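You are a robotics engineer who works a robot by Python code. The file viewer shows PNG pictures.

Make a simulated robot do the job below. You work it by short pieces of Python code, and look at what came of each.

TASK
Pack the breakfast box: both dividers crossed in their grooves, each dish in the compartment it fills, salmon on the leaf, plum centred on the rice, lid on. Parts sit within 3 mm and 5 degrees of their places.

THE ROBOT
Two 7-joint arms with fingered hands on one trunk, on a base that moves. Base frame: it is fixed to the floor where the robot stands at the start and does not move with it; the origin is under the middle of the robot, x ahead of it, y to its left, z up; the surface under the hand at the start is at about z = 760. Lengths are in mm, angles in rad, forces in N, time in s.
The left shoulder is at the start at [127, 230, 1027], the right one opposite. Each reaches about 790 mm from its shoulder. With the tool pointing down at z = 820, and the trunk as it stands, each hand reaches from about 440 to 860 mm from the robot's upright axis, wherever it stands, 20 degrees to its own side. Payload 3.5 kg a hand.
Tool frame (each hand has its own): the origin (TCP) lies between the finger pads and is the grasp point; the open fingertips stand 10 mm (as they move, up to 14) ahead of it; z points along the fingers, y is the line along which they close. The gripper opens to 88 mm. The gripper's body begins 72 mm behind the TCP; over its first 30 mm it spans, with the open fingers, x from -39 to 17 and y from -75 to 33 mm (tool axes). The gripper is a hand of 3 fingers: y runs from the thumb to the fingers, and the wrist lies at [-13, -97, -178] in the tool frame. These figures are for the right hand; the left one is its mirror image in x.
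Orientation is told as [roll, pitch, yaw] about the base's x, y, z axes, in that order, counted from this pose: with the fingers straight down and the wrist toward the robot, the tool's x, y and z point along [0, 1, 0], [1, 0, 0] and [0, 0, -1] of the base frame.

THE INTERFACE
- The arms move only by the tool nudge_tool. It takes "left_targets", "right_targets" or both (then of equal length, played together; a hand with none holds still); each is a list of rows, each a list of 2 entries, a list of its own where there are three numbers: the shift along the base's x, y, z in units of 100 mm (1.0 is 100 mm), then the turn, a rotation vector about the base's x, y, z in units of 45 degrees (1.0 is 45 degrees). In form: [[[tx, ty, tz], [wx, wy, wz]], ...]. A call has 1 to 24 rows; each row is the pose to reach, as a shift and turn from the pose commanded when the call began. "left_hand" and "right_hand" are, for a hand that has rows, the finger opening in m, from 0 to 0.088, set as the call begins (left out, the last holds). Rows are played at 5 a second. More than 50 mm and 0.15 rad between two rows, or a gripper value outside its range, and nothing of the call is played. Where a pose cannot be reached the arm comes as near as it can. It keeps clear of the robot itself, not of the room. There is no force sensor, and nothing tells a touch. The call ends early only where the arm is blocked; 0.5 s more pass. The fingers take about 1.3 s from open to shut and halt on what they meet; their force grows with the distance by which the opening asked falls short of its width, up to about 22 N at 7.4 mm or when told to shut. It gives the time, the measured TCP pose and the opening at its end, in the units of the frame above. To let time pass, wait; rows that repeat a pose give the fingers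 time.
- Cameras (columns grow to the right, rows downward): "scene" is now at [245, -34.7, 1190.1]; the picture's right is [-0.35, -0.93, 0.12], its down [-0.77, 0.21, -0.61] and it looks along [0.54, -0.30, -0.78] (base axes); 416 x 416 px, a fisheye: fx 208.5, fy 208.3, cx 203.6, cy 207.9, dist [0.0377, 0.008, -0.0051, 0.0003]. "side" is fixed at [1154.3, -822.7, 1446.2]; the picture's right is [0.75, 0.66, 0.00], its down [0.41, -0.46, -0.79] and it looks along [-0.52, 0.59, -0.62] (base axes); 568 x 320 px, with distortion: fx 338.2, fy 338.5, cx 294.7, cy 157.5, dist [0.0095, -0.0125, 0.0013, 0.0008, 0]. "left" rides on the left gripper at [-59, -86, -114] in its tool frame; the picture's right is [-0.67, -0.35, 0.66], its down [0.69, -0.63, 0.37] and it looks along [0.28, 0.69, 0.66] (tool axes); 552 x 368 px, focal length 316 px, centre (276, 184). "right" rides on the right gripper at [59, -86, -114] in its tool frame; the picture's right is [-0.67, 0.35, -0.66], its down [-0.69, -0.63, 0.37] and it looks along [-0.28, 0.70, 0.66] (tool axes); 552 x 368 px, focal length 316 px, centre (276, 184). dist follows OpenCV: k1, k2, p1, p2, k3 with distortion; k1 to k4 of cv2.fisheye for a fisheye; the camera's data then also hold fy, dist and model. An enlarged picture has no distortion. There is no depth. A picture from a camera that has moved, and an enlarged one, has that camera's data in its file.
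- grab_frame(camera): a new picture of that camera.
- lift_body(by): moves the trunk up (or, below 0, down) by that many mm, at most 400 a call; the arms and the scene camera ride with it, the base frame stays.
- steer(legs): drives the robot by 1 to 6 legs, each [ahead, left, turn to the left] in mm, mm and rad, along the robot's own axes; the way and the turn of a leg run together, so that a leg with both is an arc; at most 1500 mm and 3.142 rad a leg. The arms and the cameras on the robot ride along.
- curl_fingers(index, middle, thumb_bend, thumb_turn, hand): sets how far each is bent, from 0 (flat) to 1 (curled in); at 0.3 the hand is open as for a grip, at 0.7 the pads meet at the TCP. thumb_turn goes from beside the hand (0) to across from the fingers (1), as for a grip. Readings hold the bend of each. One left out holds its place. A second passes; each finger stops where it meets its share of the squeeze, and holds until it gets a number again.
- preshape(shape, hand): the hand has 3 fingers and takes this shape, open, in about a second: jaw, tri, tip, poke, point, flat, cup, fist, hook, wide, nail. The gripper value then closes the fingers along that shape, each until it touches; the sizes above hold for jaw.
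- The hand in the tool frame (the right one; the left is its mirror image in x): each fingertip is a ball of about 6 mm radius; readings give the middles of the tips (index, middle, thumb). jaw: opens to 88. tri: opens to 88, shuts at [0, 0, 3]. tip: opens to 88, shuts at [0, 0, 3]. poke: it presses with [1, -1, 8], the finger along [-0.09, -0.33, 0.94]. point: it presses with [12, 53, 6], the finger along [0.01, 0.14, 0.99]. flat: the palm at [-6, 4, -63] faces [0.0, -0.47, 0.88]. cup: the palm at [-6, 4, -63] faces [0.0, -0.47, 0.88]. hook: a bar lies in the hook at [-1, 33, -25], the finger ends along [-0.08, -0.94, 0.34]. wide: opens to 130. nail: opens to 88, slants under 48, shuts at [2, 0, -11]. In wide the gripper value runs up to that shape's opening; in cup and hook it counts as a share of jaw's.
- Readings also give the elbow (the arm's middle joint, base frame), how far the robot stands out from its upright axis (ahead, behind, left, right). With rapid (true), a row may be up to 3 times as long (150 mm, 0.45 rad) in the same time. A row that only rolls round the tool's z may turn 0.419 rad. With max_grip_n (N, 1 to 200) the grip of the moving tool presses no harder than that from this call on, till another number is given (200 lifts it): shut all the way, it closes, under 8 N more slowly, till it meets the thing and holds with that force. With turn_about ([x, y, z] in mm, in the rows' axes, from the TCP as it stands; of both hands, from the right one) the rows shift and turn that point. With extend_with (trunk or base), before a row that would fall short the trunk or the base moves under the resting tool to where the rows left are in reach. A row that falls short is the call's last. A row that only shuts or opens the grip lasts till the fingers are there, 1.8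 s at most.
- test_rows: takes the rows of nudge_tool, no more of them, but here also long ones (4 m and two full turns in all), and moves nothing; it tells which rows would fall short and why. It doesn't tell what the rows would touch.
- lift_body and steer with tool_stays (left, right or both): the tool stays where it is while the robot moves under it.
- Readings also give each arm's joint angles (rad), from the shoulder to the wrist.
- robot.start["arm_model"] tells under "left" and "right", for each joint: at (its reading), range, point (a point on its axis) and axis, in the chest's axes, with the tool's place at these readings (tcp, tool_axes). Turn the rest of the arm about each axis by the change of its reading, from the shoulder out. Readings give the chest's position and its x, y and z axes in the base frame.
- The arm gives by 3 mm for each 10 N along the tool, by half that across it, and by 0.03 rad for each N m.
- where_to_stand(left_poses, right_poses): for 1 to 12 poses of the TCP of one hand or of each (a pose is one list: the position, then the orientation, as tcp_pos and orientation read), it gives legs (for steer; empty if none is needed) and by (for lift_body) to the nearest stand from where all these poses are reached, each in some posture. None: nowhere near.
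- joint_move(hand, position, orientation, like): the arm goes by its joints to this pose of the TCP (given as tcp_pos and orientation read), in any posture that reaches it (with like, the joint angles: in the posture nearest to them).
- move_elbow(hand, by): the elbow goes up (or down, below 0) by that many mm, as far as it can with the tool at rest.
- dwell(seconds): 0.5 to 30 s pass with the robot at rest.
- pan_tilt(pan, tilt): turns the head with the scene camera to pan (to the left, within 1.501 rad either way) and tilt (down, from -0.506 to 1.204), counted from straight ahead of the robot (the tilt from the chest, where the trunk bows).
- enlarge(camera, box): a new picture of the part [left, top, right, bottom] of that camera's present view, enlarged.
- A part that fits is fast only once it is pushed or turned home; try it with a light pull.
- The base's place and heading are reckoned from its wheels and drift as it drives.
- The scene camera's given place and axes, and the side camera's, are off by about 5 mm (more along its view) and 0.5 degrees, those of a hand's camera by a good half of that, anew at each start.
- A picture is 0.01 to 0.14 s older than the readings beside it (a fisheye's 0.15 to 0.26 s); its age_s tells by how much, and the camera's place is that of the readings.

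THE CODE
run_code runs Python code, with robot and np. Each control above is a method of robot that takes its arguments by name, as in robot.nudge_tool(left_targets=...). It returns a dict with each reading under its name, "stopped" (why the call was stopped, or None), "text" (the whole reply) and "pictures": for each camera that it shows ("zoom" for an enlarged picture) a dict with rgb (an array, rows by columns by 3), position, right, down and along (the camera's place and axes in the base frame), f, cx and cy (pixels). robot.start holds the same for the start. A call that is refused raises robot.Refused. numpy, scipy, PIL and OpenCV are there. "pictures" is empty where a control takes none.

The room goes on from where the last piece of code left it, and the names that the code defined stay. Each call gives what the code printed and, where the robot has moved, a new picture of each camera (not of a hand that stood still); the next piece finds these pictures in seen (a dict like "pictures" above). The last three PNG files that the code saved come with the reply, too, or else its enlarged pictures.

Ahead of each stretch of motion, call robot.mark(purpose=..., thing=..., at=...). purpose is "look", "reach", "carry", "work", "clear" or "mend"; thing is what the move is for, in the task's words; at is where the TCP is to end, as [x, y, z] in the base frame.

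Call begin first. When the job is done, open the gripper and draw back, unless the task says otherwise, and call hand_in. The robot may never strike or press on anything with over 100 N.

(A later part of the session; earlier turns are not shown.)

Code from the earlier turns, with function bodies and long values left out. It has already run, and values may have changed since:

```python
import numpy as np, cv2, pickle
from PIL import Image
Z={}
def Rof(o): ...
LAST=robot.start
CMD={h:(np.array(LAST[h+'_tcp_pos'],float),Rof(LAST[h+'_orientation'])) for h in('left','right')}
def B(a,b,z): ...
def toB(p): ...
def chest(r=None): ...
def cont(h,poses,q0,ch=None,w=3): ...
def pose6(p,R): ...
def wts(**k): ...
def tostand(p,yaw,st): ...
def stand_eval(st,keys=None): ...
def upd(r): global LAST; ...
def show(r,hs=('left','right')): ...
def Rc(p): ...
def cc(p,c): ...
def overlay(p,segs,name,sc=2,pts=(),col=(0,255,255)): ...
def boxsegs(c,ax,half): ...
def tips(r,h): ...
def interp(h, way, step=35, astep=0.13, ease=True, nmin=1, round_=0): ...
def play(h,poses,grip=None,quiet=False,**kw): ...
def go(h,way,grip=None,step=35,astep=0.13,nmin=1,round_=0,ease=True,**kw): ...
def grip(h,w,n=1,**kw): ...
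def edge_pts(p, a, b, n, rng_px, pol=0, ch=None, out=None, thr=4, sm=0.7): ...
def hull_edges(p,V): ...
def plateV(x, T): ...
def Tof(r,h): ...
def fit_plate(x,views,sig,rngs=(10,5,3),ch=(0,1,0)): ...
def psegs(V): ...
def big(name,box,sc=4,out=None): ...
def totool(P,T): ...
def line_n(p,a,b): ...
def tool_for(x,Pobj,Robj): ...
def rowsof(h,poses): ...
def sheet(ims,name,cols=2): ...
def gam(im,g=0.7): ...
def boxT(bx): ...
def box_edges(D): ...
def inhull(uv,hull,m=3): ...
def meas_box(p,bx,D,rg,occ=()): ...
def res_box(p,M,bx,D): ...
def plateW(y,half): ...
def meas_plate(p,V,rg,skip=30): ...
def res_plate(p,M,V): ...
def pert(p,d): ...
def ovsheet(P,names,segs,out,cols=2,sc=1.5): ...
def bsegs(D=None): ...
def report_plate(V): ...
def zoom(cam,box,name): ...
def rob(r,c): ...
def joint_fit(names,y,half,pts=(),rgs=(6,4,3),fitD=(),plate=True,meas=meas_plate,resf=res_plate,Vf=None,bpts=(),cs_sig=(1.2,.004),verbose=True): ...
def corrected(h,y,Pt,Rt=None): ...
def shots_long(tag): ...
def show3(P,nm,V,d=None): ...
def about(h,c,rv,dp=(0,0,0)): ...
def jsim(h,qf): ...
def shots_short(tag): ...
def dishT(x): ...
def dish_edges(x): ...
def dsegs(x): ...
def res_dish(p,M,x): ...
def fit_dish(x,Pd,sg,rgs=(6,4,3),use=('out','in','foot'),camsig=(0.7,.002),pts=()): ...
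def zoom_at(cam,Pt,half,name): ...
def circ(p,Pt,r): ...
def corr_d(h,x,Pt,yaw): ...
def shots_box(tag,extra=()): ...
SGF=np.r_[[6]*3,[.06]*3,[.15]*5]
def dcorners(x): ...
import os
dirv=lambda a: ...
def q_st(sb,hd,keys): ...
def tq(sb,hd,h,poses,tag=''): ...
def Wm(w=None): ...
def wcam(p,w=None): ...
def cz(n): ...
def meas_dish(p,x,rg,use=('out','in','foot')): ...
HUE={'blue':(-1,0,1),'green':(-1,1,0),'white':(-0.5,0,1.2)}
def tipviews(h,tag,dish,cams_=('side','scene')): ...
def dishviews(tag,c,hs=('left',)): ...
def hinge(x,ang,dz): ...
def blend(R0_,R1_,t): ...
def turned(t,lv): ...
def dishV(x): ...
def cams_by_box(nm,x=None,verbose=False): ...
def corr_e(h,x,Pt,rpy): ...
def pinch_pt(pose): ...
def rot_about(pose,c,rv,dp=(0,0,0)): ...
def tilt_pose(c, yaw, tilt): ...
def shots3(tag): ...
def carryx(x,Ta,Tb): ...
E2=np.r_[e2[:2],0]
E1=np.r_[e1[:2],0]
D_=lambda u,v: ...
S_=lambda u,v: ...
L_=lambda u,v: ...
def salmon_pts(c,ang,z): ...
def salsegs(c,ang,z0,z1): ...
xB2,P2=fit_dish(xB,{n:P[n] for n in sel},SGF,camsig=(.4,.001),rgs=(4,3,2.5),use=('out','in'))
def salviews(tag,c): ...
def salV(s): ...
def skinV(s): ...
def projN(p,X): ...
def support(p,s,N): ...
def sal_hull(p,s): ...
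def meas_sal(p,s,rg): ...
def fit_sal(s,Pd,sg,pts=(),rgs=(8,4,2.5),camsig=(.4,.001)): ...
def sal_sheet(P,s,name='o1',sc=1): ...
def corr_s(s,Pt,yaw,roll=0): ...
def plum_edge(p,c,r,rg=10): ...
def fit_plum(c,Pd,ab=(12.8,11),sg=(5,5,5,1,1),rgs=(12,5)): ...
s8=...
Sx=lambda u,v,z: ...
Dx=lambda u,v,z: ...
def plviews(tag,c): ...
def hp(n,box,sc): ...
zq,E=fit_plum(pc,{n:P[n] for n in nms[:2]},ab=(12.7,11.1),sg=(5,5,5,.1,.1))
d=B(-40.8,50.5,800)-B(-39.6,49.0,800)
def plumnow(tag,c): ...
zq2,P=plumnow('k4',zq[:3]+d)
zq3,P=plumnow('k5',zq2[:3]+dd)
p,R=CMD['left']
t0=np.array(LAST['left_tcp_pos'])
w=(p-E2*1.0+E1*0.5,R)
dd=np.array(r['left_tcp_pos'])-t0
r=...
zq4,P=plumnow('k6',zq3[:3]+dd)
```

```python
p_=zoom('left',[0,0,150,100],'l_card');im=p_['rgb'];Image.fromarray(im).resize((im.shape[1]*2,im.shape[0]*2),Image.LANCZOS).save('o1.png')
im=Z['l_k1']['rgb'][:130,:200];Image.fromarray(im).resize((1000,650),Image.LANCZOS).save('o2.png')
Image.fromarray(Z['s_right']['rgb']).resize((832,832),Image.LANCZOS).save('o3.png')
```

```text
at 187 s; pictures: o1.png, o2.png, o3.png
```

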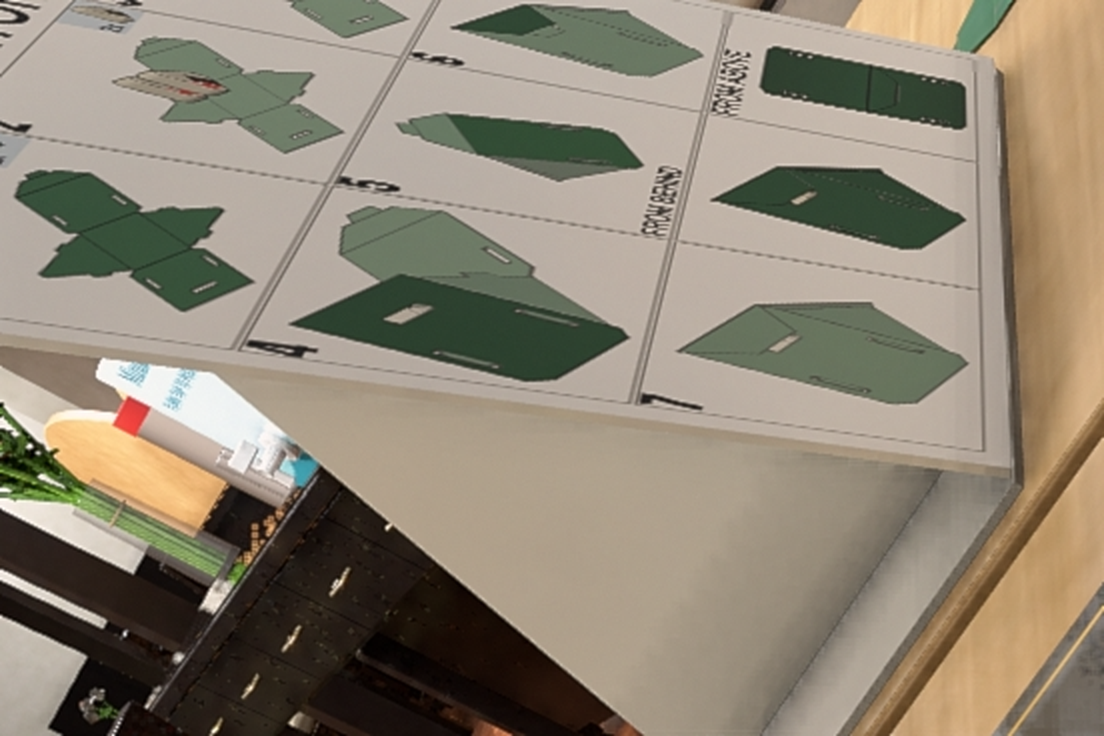

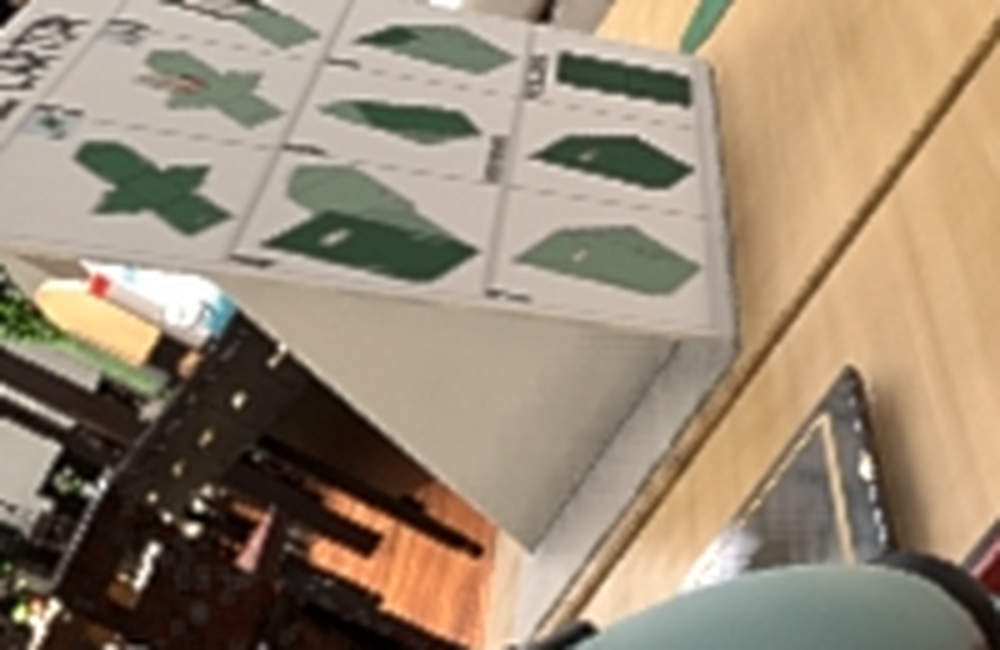

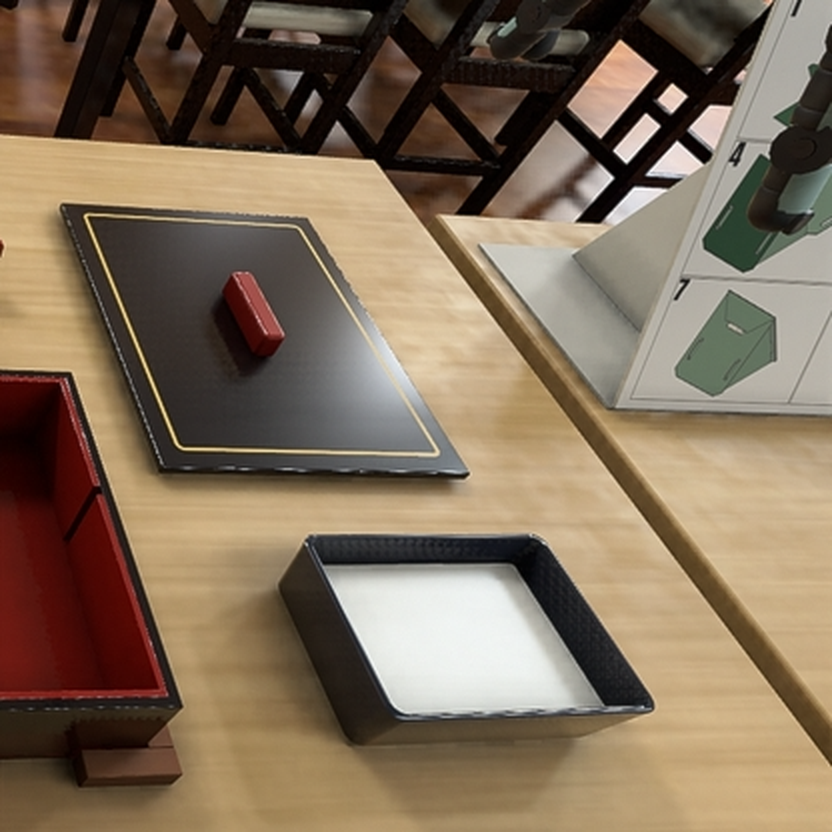

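```python
p,R=CMD['left']
r=play('left',[(p+[0,0,z],R) for z in (6,20,36)])
Rsal=Rof(np.radians([-1,-1,-105.8]))
psal=np.array([557.4,-164.1,793.0])+E1*0.5-E2*0.3
robot.mark(purpose='mend',thing='salmon',at=psal.tolist())
poses=interp('left',[(p+E1*25+[0,0,48],R),(psal-E1*15+[0,0,50],Rsal),(psal+[0,0,28],Rsal)],step=25,round_=20)
r=play('left',poses+[poses[-1]]*2,0.109)
nm=shots3('m1');zoom_at('scene',s8[:3]+[0,0,10],38,'s_m1B');zoom('side',[250,112,322,160],'d_m1c');zoom('scene',[205,215,305,300],'s_m1Ri')
sheet([gam(Z[n]['rgb'],.75) for n in ['s_m1B','d_m1c','l_m1','s_m1Ri']],'o1')
print([toB(t).round(1) for t in tips(LAST,'left')])
```

```text
t 187.5 stopped None
left [458.2, -136.0, 838.3] [-0.06, 0.0, -103.08] open 39.7 q [1.6, 0.72, -1.07, 2.24, 1.63, -1.37, 0.84] tips [[-4.7, 25.9, 2.5], [10.3, 25.5, 3.1], [-0.1, -27.2, 1.8]]
chest [193.2, 30.8, 1011.1] base [131.7, 58.8, -0.395]
t 189.3 stopped None
left [561.9, -162.6, 821.8] [-1.15, -0.97, -105.6] open 109.1 q [1.51, 0.73, -0.98, 1.87, 1.82, -1.32, 0.32] tips [[-5.2, 60.0, -4.9], [9.6, 60.0, -3.5], [0.3, -59.9, -3.9]]
chest [193.3, 30.9, 1011.6] base [131.7, 58.8, -0.395]
[array([ 55.9,  -3.6, 827.8]), array([ 70.7,  -3.6, 826.1]), array([ 60.8, 116.2, 824.7])]
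at 189 s; pictures: scene, left, side, o1.png
```

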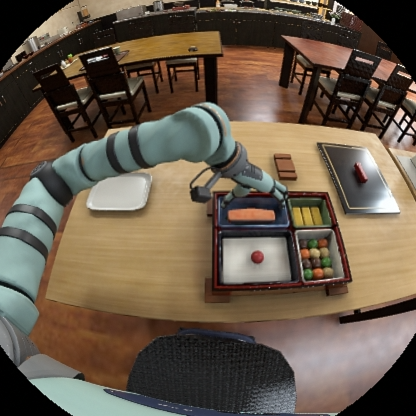

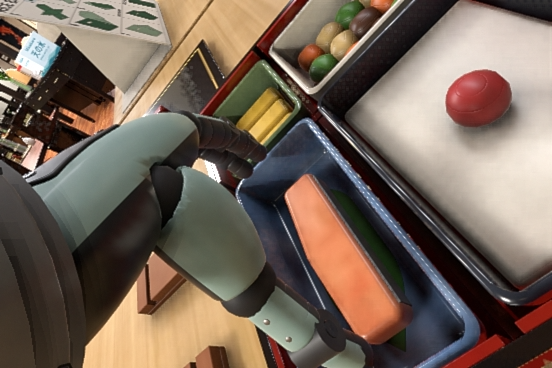

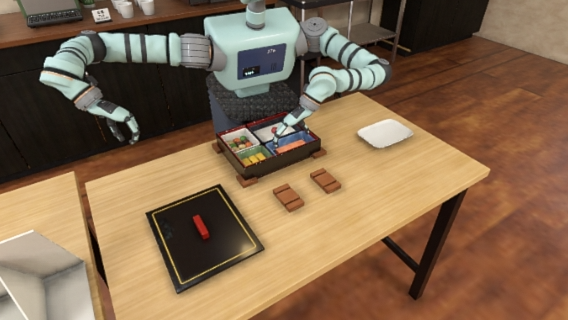

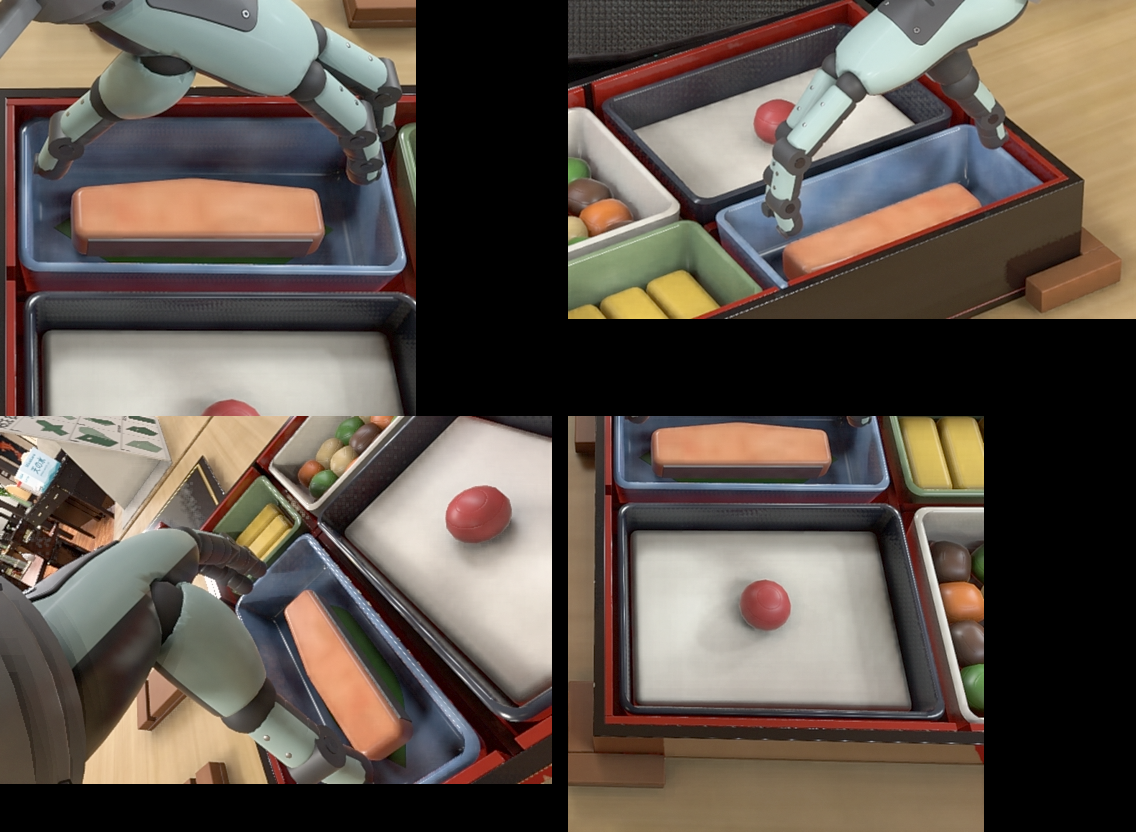

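```python
zoom('left',[230,110,490,368],'l_m1z');zoom_at('scene',zq4[:3],12,'s_m1p');zoom_at('side',zq4[:3],12,'d_m1p');zoom_at('side',s8[:3],24,'d_m1s')
names=nm+['s_m1B','d_m1c','s_m1Ri','l_m1z','s_m1p','d_m1p','d_m1s']
P=cams_by_box([n for n in names if n[0]!='l'],None);P['l_m1']=cz('l_m1');P['l_m1z']=cz('l_m1z')
DISHHUE=HUE['blue']
xB3,P3=fit_dish(xB2,{n:P[n] for n in ['s_m1B','d_m1c','d_m1s','s_m1L']},SGF,camsig=(.3,.0007),rgs=(4,3,2.5),use=('out','in'))
# hand camera tied to the blue dish
_,P4=fit_dish(xB3,{'l_m1z':P['l_m1z']},np.full(11,1e-3),camsig=(2,.006),rgs=(10,6,4,3),use=('out','in'))
P['l_m1z']=P4['l_m1z']
s9,P2=fit_sal(s8,{n:P[n] for n in ['s_m1B','d_m1s','d_m1c','l_m1z']},np.r_[3,3,1,.005,.005,.04,1,.5,.5,.5,.5,2,.5],(),rgs=(6,4,2.5),camsig=(.2,.0005))
sal_sheet({n:P2[n] for n in ['s_m1B','d_m1s','l_m1z']},s9,'o1',1.4)
zq5,E=fit_plum(zq4[:3],{n:P[n] for n in ['s_m1p','d_m1p']},ab=(12.7,11.1),sg=(5,5,5,.3,.3))
ovsheet(P4,['l_m1z'],dsegs(xB3),'o2',sc=2)
```

```text
s_m1B 169 0.36 | d_m1c 187 0.26 | d_m1s 154 0.37 | s_m1L 166 0.22
centre [ 559.74 -167.38  807.92] box [ 59.94  51.1  807.92] rpy [  -0.3     0.05 -106.3 ] dims [75.19 37.29  3.76  3.8  41.  ]
l_m1z 145 0.44
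centre [ 559.74 -167.38  807.92] box [ 59.94  51.1  807.92] rpy [  -0.3     0.05 -106.3 ] dims [75.19 37.29  3.76  3.8  41.  ]
s_m1B 74 0.32 | d_m1s 30 0.49 | d_m1c 23 0.42 | l_m1z 66 0.40
centre [ 559.2 -166.4  785.9] box [ 59.1  51.8 785.9] rpy [-0.4  0.6 73.9] dims [51.9 11.4 17.7  8.9  3.6 46.   6.7]
{'s_m1p': (25, 0.1), 'd_m1p': (21, 0.11)} [ 463.9 -141.5  800.3   12.7   11.1] [-39.3  49.8 800.3]
at 189 s; pictures: o1.png
```

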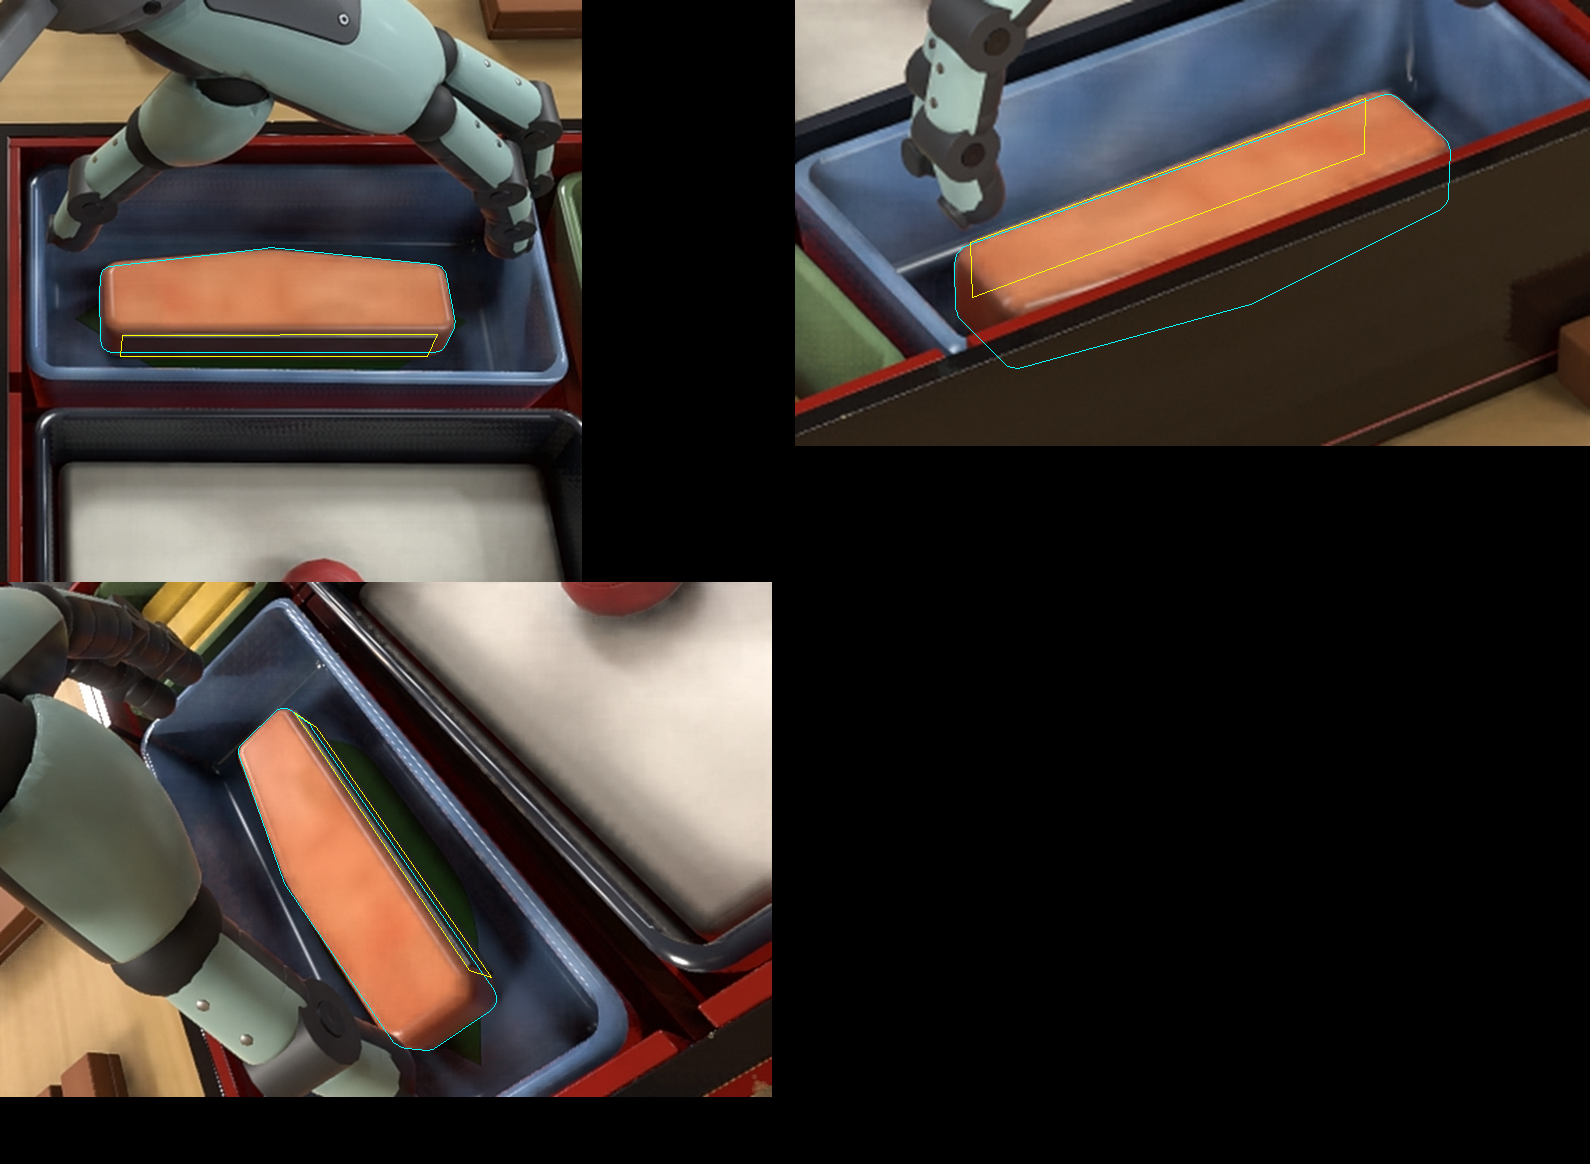

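```python
p,R=CMD['left']
w=(p-E1*4.2-E2*1.0+[0,0,-28.5],R)
r=play('left',[(p-E1*3-E2*1+[0,0,-6],R),(p-E1*4.2-E2*1+[0,0,-17],R),(p-E1*4.2-E2*1+[0,0,-25],R),w,w])
print([toB(t).round(1) for t in tips(LAST,'left')])
def salnow(tag,s,free=False):
    nm=shots3(tag);zoom_at('scene',s[:3]+[0,0,10],38,'s_%sB'%tag);zoom('side',[250,112,322,160],'d_%sc'%tag);zoom_at('side',s[:3],24,'d_%ss'%tag);zoom('left',[230,110,490,368],'l_%sz'%tag)
    sel=['s_%sB'%tag,'d_%ss'%tag,'d_%sc'%tag]
    P=cams_by_box([n for n in nm+sel if n[0]!='l'],None)
    s_,P2=fit_sal(s,{n:P[n] for n in sel},np.r_[3,3,.3,.002,.002,.04,3 if free else .1,.1,.1,.1,.1,2,.5],(),rgs=(6,4,2.5),camsig=(.2,.0005))
    sheet([gam(Z[n]['rgb'],.7) for n in [sel[0],sel[1],'l_%sz'%tag]],'o1');return s_,P
s10,P=salnow('m2',s9)
```

```text
t 190.5 stopped None
left [554.2, -163.4, 795.3] [-1.03, -1.03, -105.6] open 109.0 q [1.46, 0.71, -1.01, 1.89, 1.73, -1.28, 0.31] tips [[-5.2, 60.0, -4.9], [9.6, 60.0, -3.5], [-0.6, -60.9, -3.4]]
chest [193.3, 30.9, 1011.6] base [131.7, 58.8, -0.395]
[array([ 48.7,  -6.5, 801.4]), array([ 63.5,  -6.5, 799.7]), array([ 52.7, 114.4, 797.6])]
s_m2B 65 0.26 | d_m2s 15 0.39 | d_m2c 11 0.29
centre [ 559.1 -166.3  785.9] box [ 59.   51.9 785.9] rpy [-0.4  0.6 73.9] dims [51.9 11.4 17.7  8.9  3.6 46.   6.7]
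at 190 s; pictures: scene, left, side, o1.png
```

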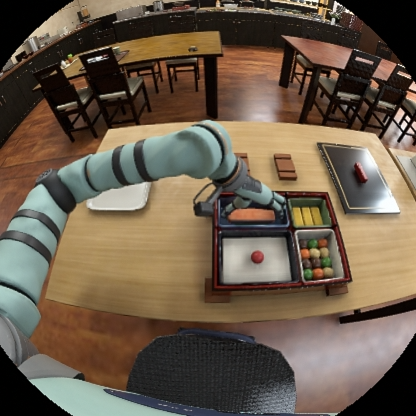

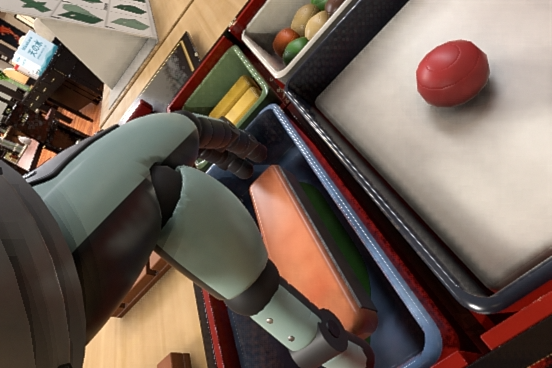

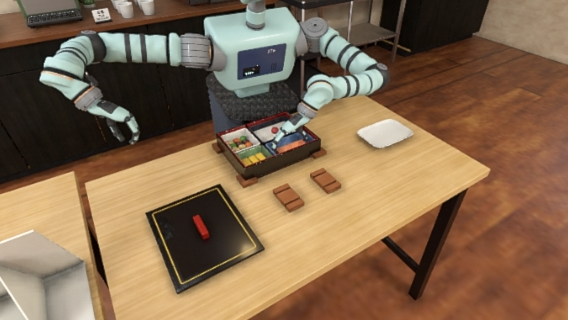

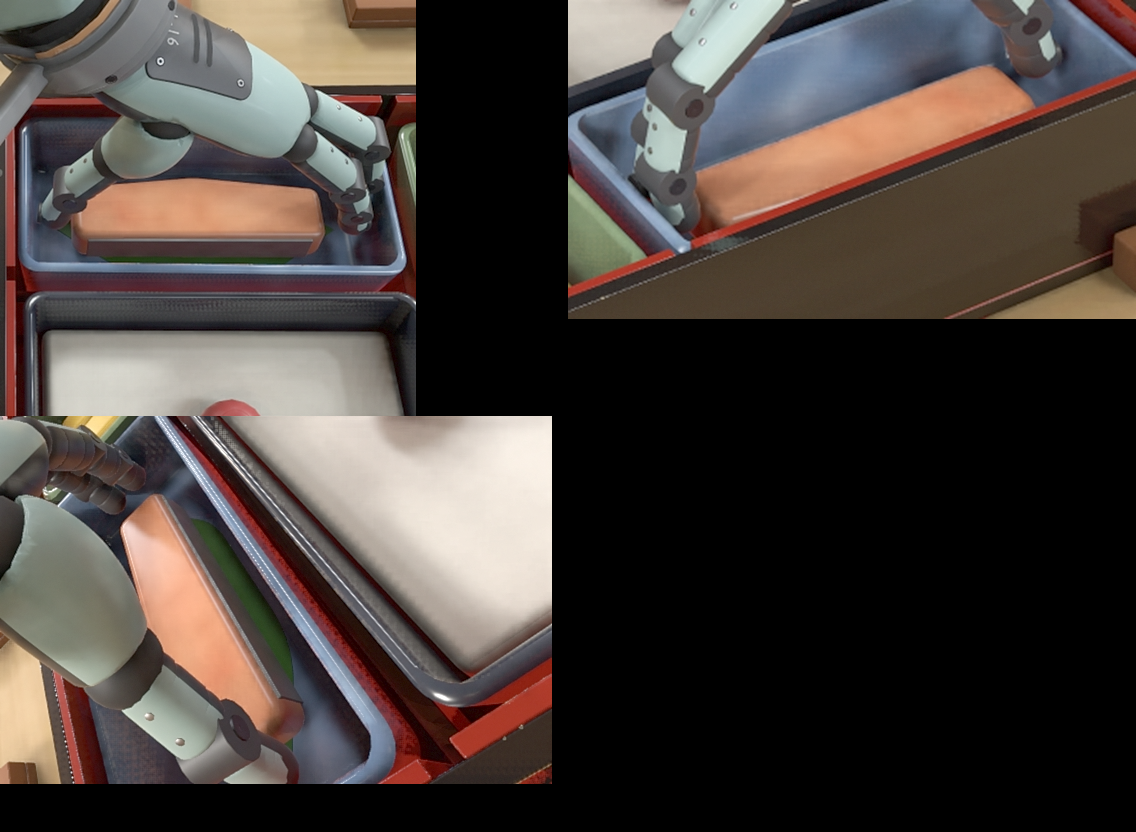

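```python
p,R=CMD['left'];w=(p+[0,0,-4.0],R)
r=play('left',[w])
r=play('left',[w],0.0,max_grip_n=2)
print([toB(t).round(1) for t in tips(LAST,'left')])
s11,P=salnow('m3',s10,True)
```

```text
t 190.9 stopped None
left [552.9, -163.1, 791.3] [-1.09, -0.92, -105.6] open 109.0 q [1.45, 0.71, -1.01, 1.88, 1.72, -1.28, 0.31] tips [[-5.2, 60.0, -4.9], [9.6, 60.0, -3.5], [-0.6, -60.9, -3.4]]
chest [193.3, 31.0, 1011.6] base [131.7, 58.8, -0.395]
t 191.8 stopped None
left [552.9, -163.3, 791.5] [-1.09, -0.97, -105.54] open 102.6 q [1.45, 0.71, -1.01, 1.88, 1.72, -1.28, 0.31] tips [[-5.1, 56.2, -2.4], [8.9, 56.2, -0.9], [0.4, -58.3, -3.2]]
chest [193.3, 30.8, 1011.6] base [131.7, 58.7, -0.395]
[array([ 47.5,  -3. , 795. ]), array([ 61.5,  -3. , 793.2]), array([ 52.3, 111.5, 793.7])]
s_m3B 41 0.47 | d_m3s 9 0.23 | d_m3c 7 0.12
centre [ 558.2 -167.5  786. ] box [ 58.5  50.6 786. ] rpy [-0.4  0.6 74.9] dims [51.2 11.4 17.7  8.9  3.6 46.   6.7]
at 192 s; pictures: scene, left, side, o1.png
```

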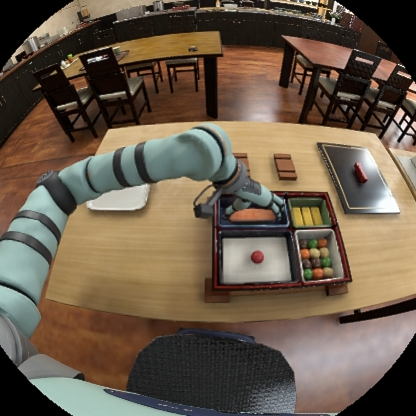

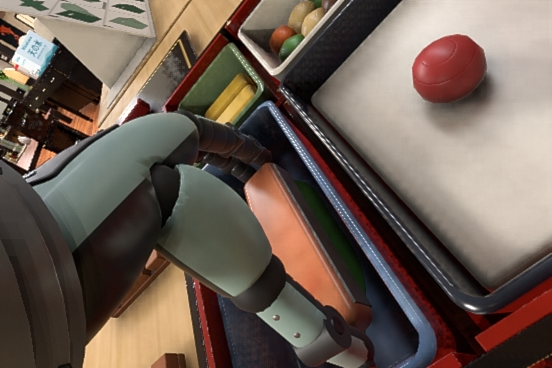

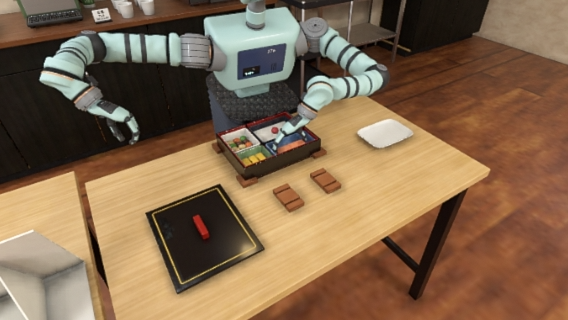

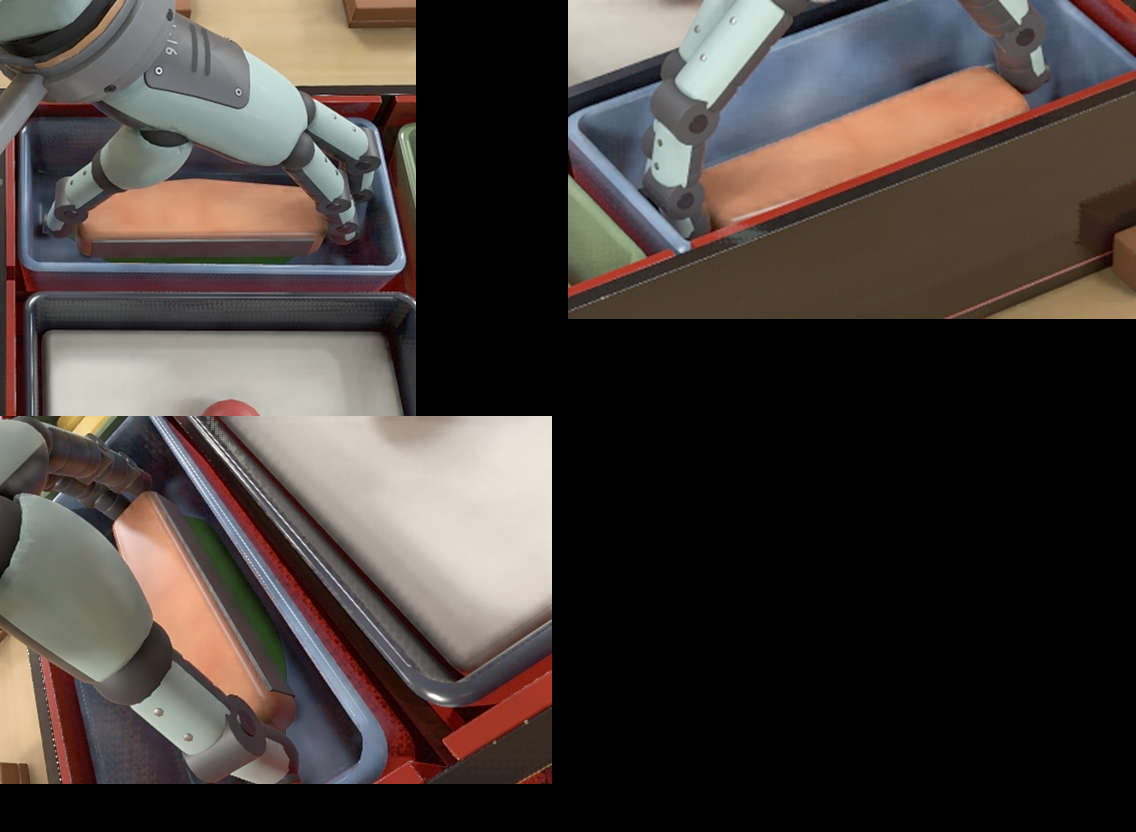

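```python
p,R=CMD['left'];t0=np.array(LAST['left_tcp_pos']);w=(p-E1*0.8+E2*0.6,R)
r=play('left',[w,w]);dd=np.array(r['left_tcp_pos'])-t0;print(dd@E1,dd@E2,dd[2])
s12,P=salnow('m4',s11,True)
```

```text
t 192.3 stopped None
left [552.3, -161.7, 791.1] [-1.03, -1.09, -105.6] open 101.7 q [1.45, 0.71, -1.01, 1.89, 1.72, -1.28, 0.31] tips [[-5.2, 56.1, -0.9], [9.4, 55.9, -0.4], [1.2, -57.0, -3.2]]
chest [193.2, 30.8, 1011.6] base [131.7, 58.7, -0.395]
-1.0153795356374469 1.3744105640632942 -0.39999999999997726
s_m4B 42 0.30 | d_m4s 6 0.25 | d_m4c 6 0.24
centre [ 558.7 -167.2  786. ] box [ 58.9  51.  786. ] rpy [-0.4  0.6 74.8] dims [50.8 11.4 17.7  8.9  3.6 46.   6.7]
at 192 s; pictures: scene, side, o1.png
```

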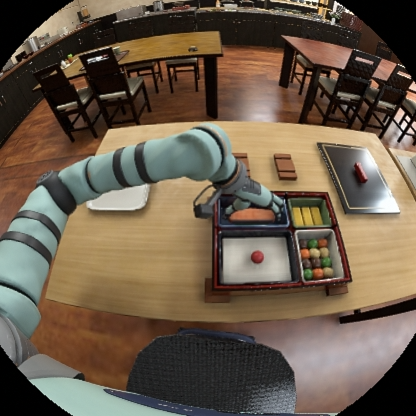

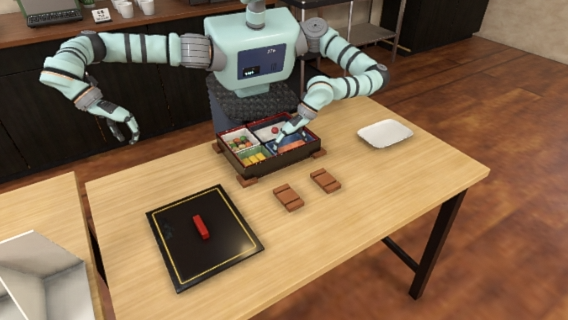

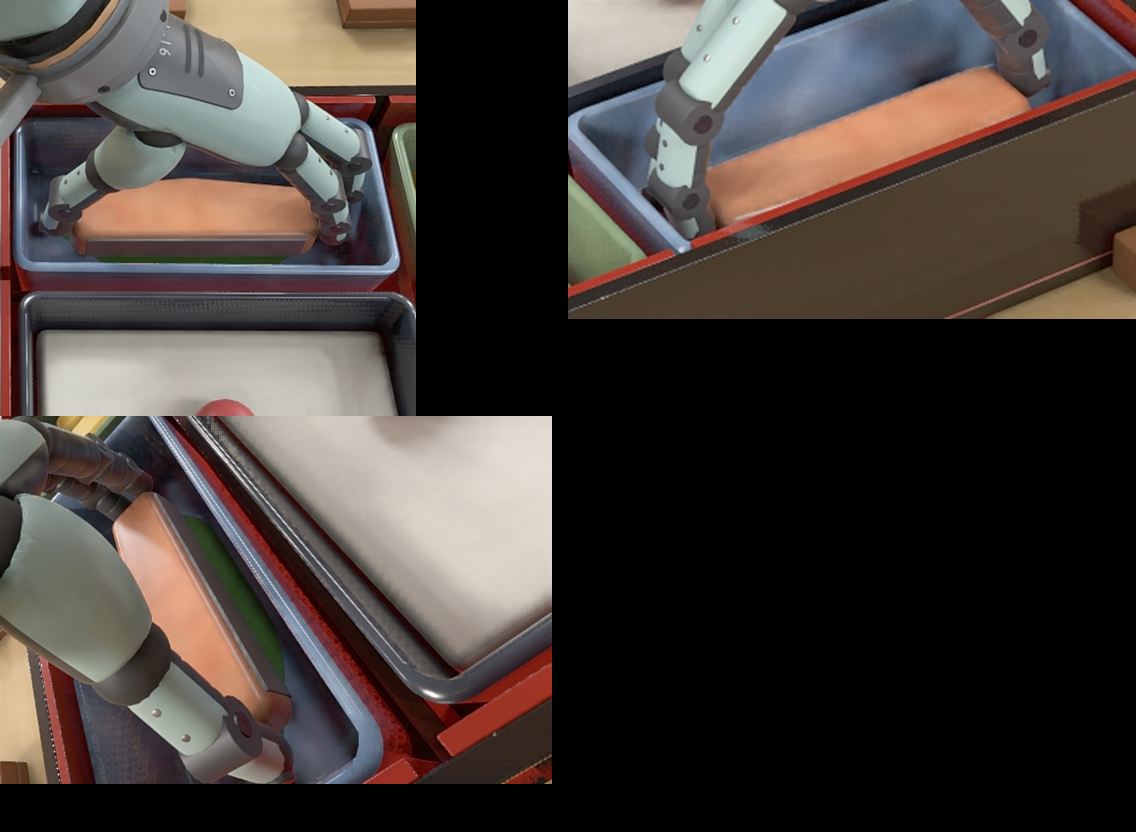

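```python
p,R=CMD['left'];t0=np.array(LAST['left_tcp_pos']);w=(p-E1*1.6,R)
r=play('left',[w,w]);dd=np.array(r['left_tcp_pos'])-t0;print(dd@E1,dd@E2,dd[2])
s13,P=salnow('m5',s12,True)
sal_sheet({'a':P['s_m5B'],'b':P['d_m5s']},s13,'o2',1.5)
```

```text
t 192.8 stopped None
left [550.9, -162.0, 791.5] [-1.03, -1.03, -105.42] open 101.5 q [1.45, 0.71, -1.01, 1.9, 1.72, -1.28, 0.32] tips [[-4.6, 55.4, -0.8], [9.4, 55.9, -0.4], [1.0, -56.8, -2.3]]
chest [193.4, 30.9, 1011.6] base [131.7, 58.8, -0.395]
-1.2642500677611412 -0.6720652990341736 0.39999999999997726
s_m5B 43 0.23 | d_m5s 8 0.72 | d_m5c 6 0.37
centre [ 557.8 -166.3  786.1] box [ 57.7  51.6 786.1] rpy [-0.4  0.6 74.8] dims [50.2 11.4 17.7  8.9  3.6 46.   6.7]
at 193 s; pictures: scene, side, o1.png, o2.png
```

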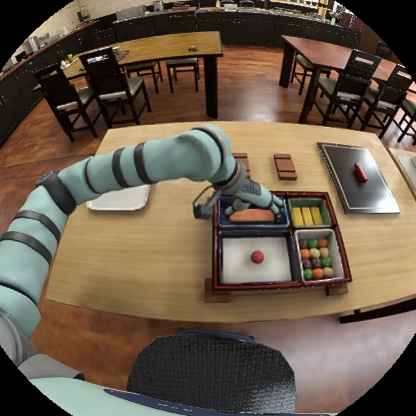

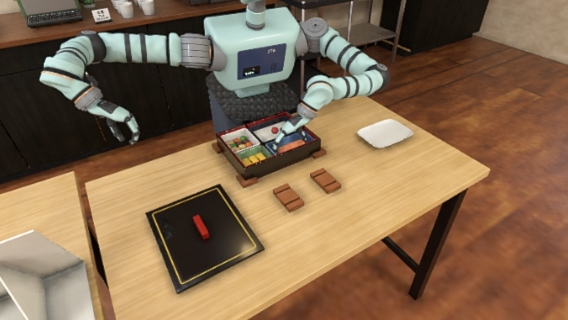

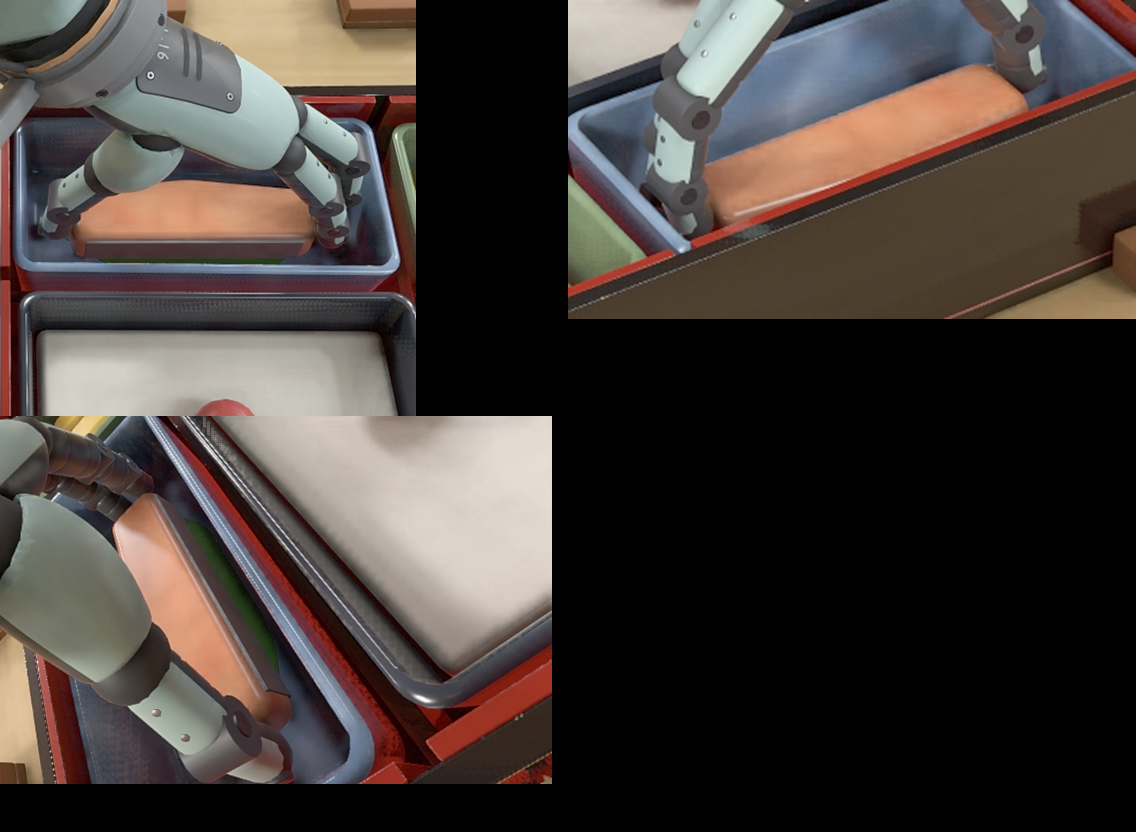

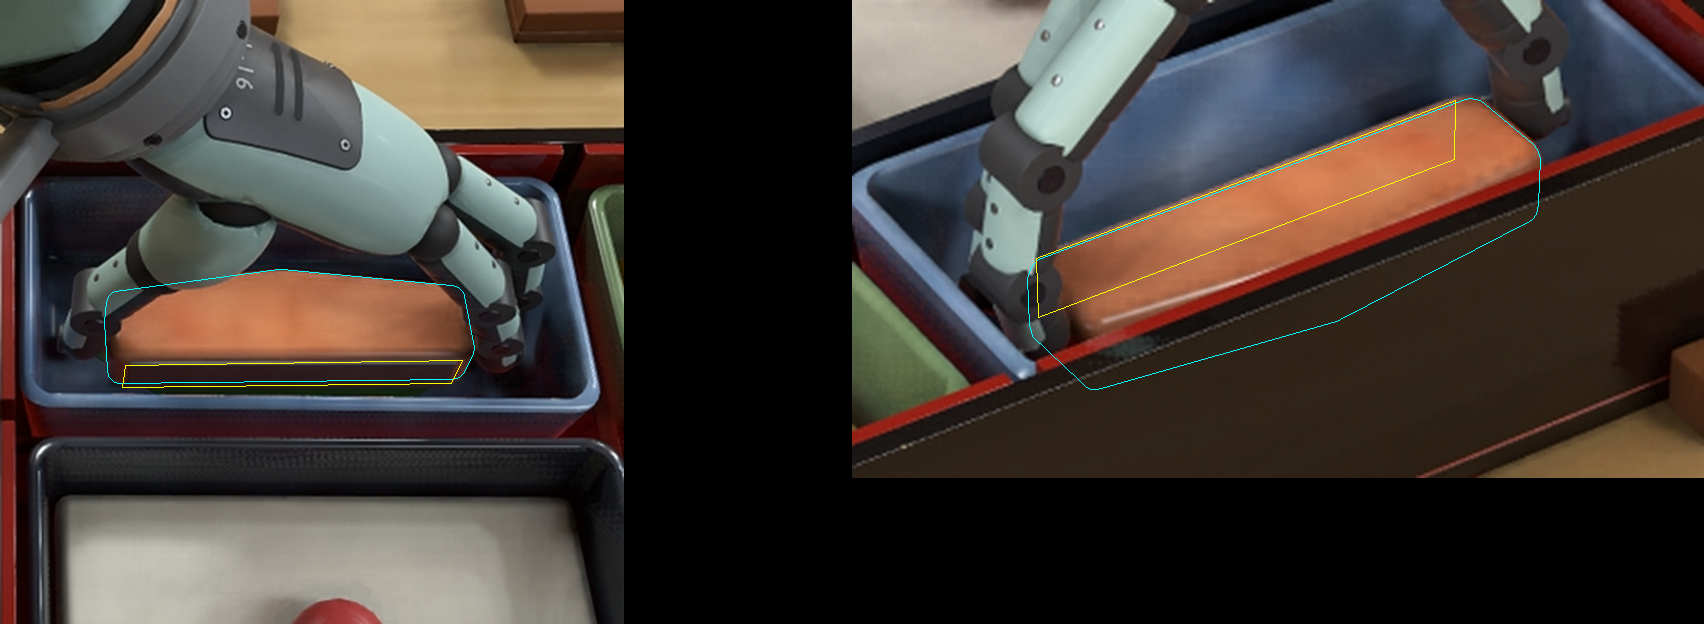

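```python
p,R=CMD['left']
robot.mark(purpose='clear',thing='salmon',at=B(20,300,890).tolist())
r=play('left',[(p,R)],0.110)
s14,P=salnow('m6',s13,True)
LC=np.array([605.7,-556.8,768.2])
zoom('side',[135,175,275,300],'d_L0');zoom('scene',[310,130,410,225],'s_L0');zoom_at('side',LC+[0,0,10],20,'d_L0h');zoom_at('scene',LC+[0,0,10],14,'s_L0h');zoom('right',[0,0,552,368],'r_L0')
sheet([gam(Z[n]['rgb'],.7) for n in ['d_L0','s_L0','d_L0h','s_L0h']],'o2');Image.fromarray(Z['r_L0']['rgb']).save('o3.png')
```

```text
t 194.0 stopped None
left [550.9, -162.1, 791.6] [-1.09, -1.03, -105.6] open 109.6 q [1.45, 0.71, -1.01, 1.9, 1.72, -1.28, 0.32] tips [[-5.2, 59.5, -4.6], [9.2, 61.0, -2.2], [-0.3, -61.3, -3.8]]
chest [193.3, 30.9, 1011.6] base [131.7, 58.8, -0.395]
s_m6B 51 0.38 | d_m6s 12 0.67 | d_m6c 11 0.43
centre [ 556.8 -165.9  786.1] box [ 56.7  51.7 786.1] rpy [-0.4  0.6 74.4] dims [51.5 11.4 17.7  9.   3.6 46.   6.7]
at 194 s; pictures: scene, left, side, o1.png, o2.png, o3.png
```

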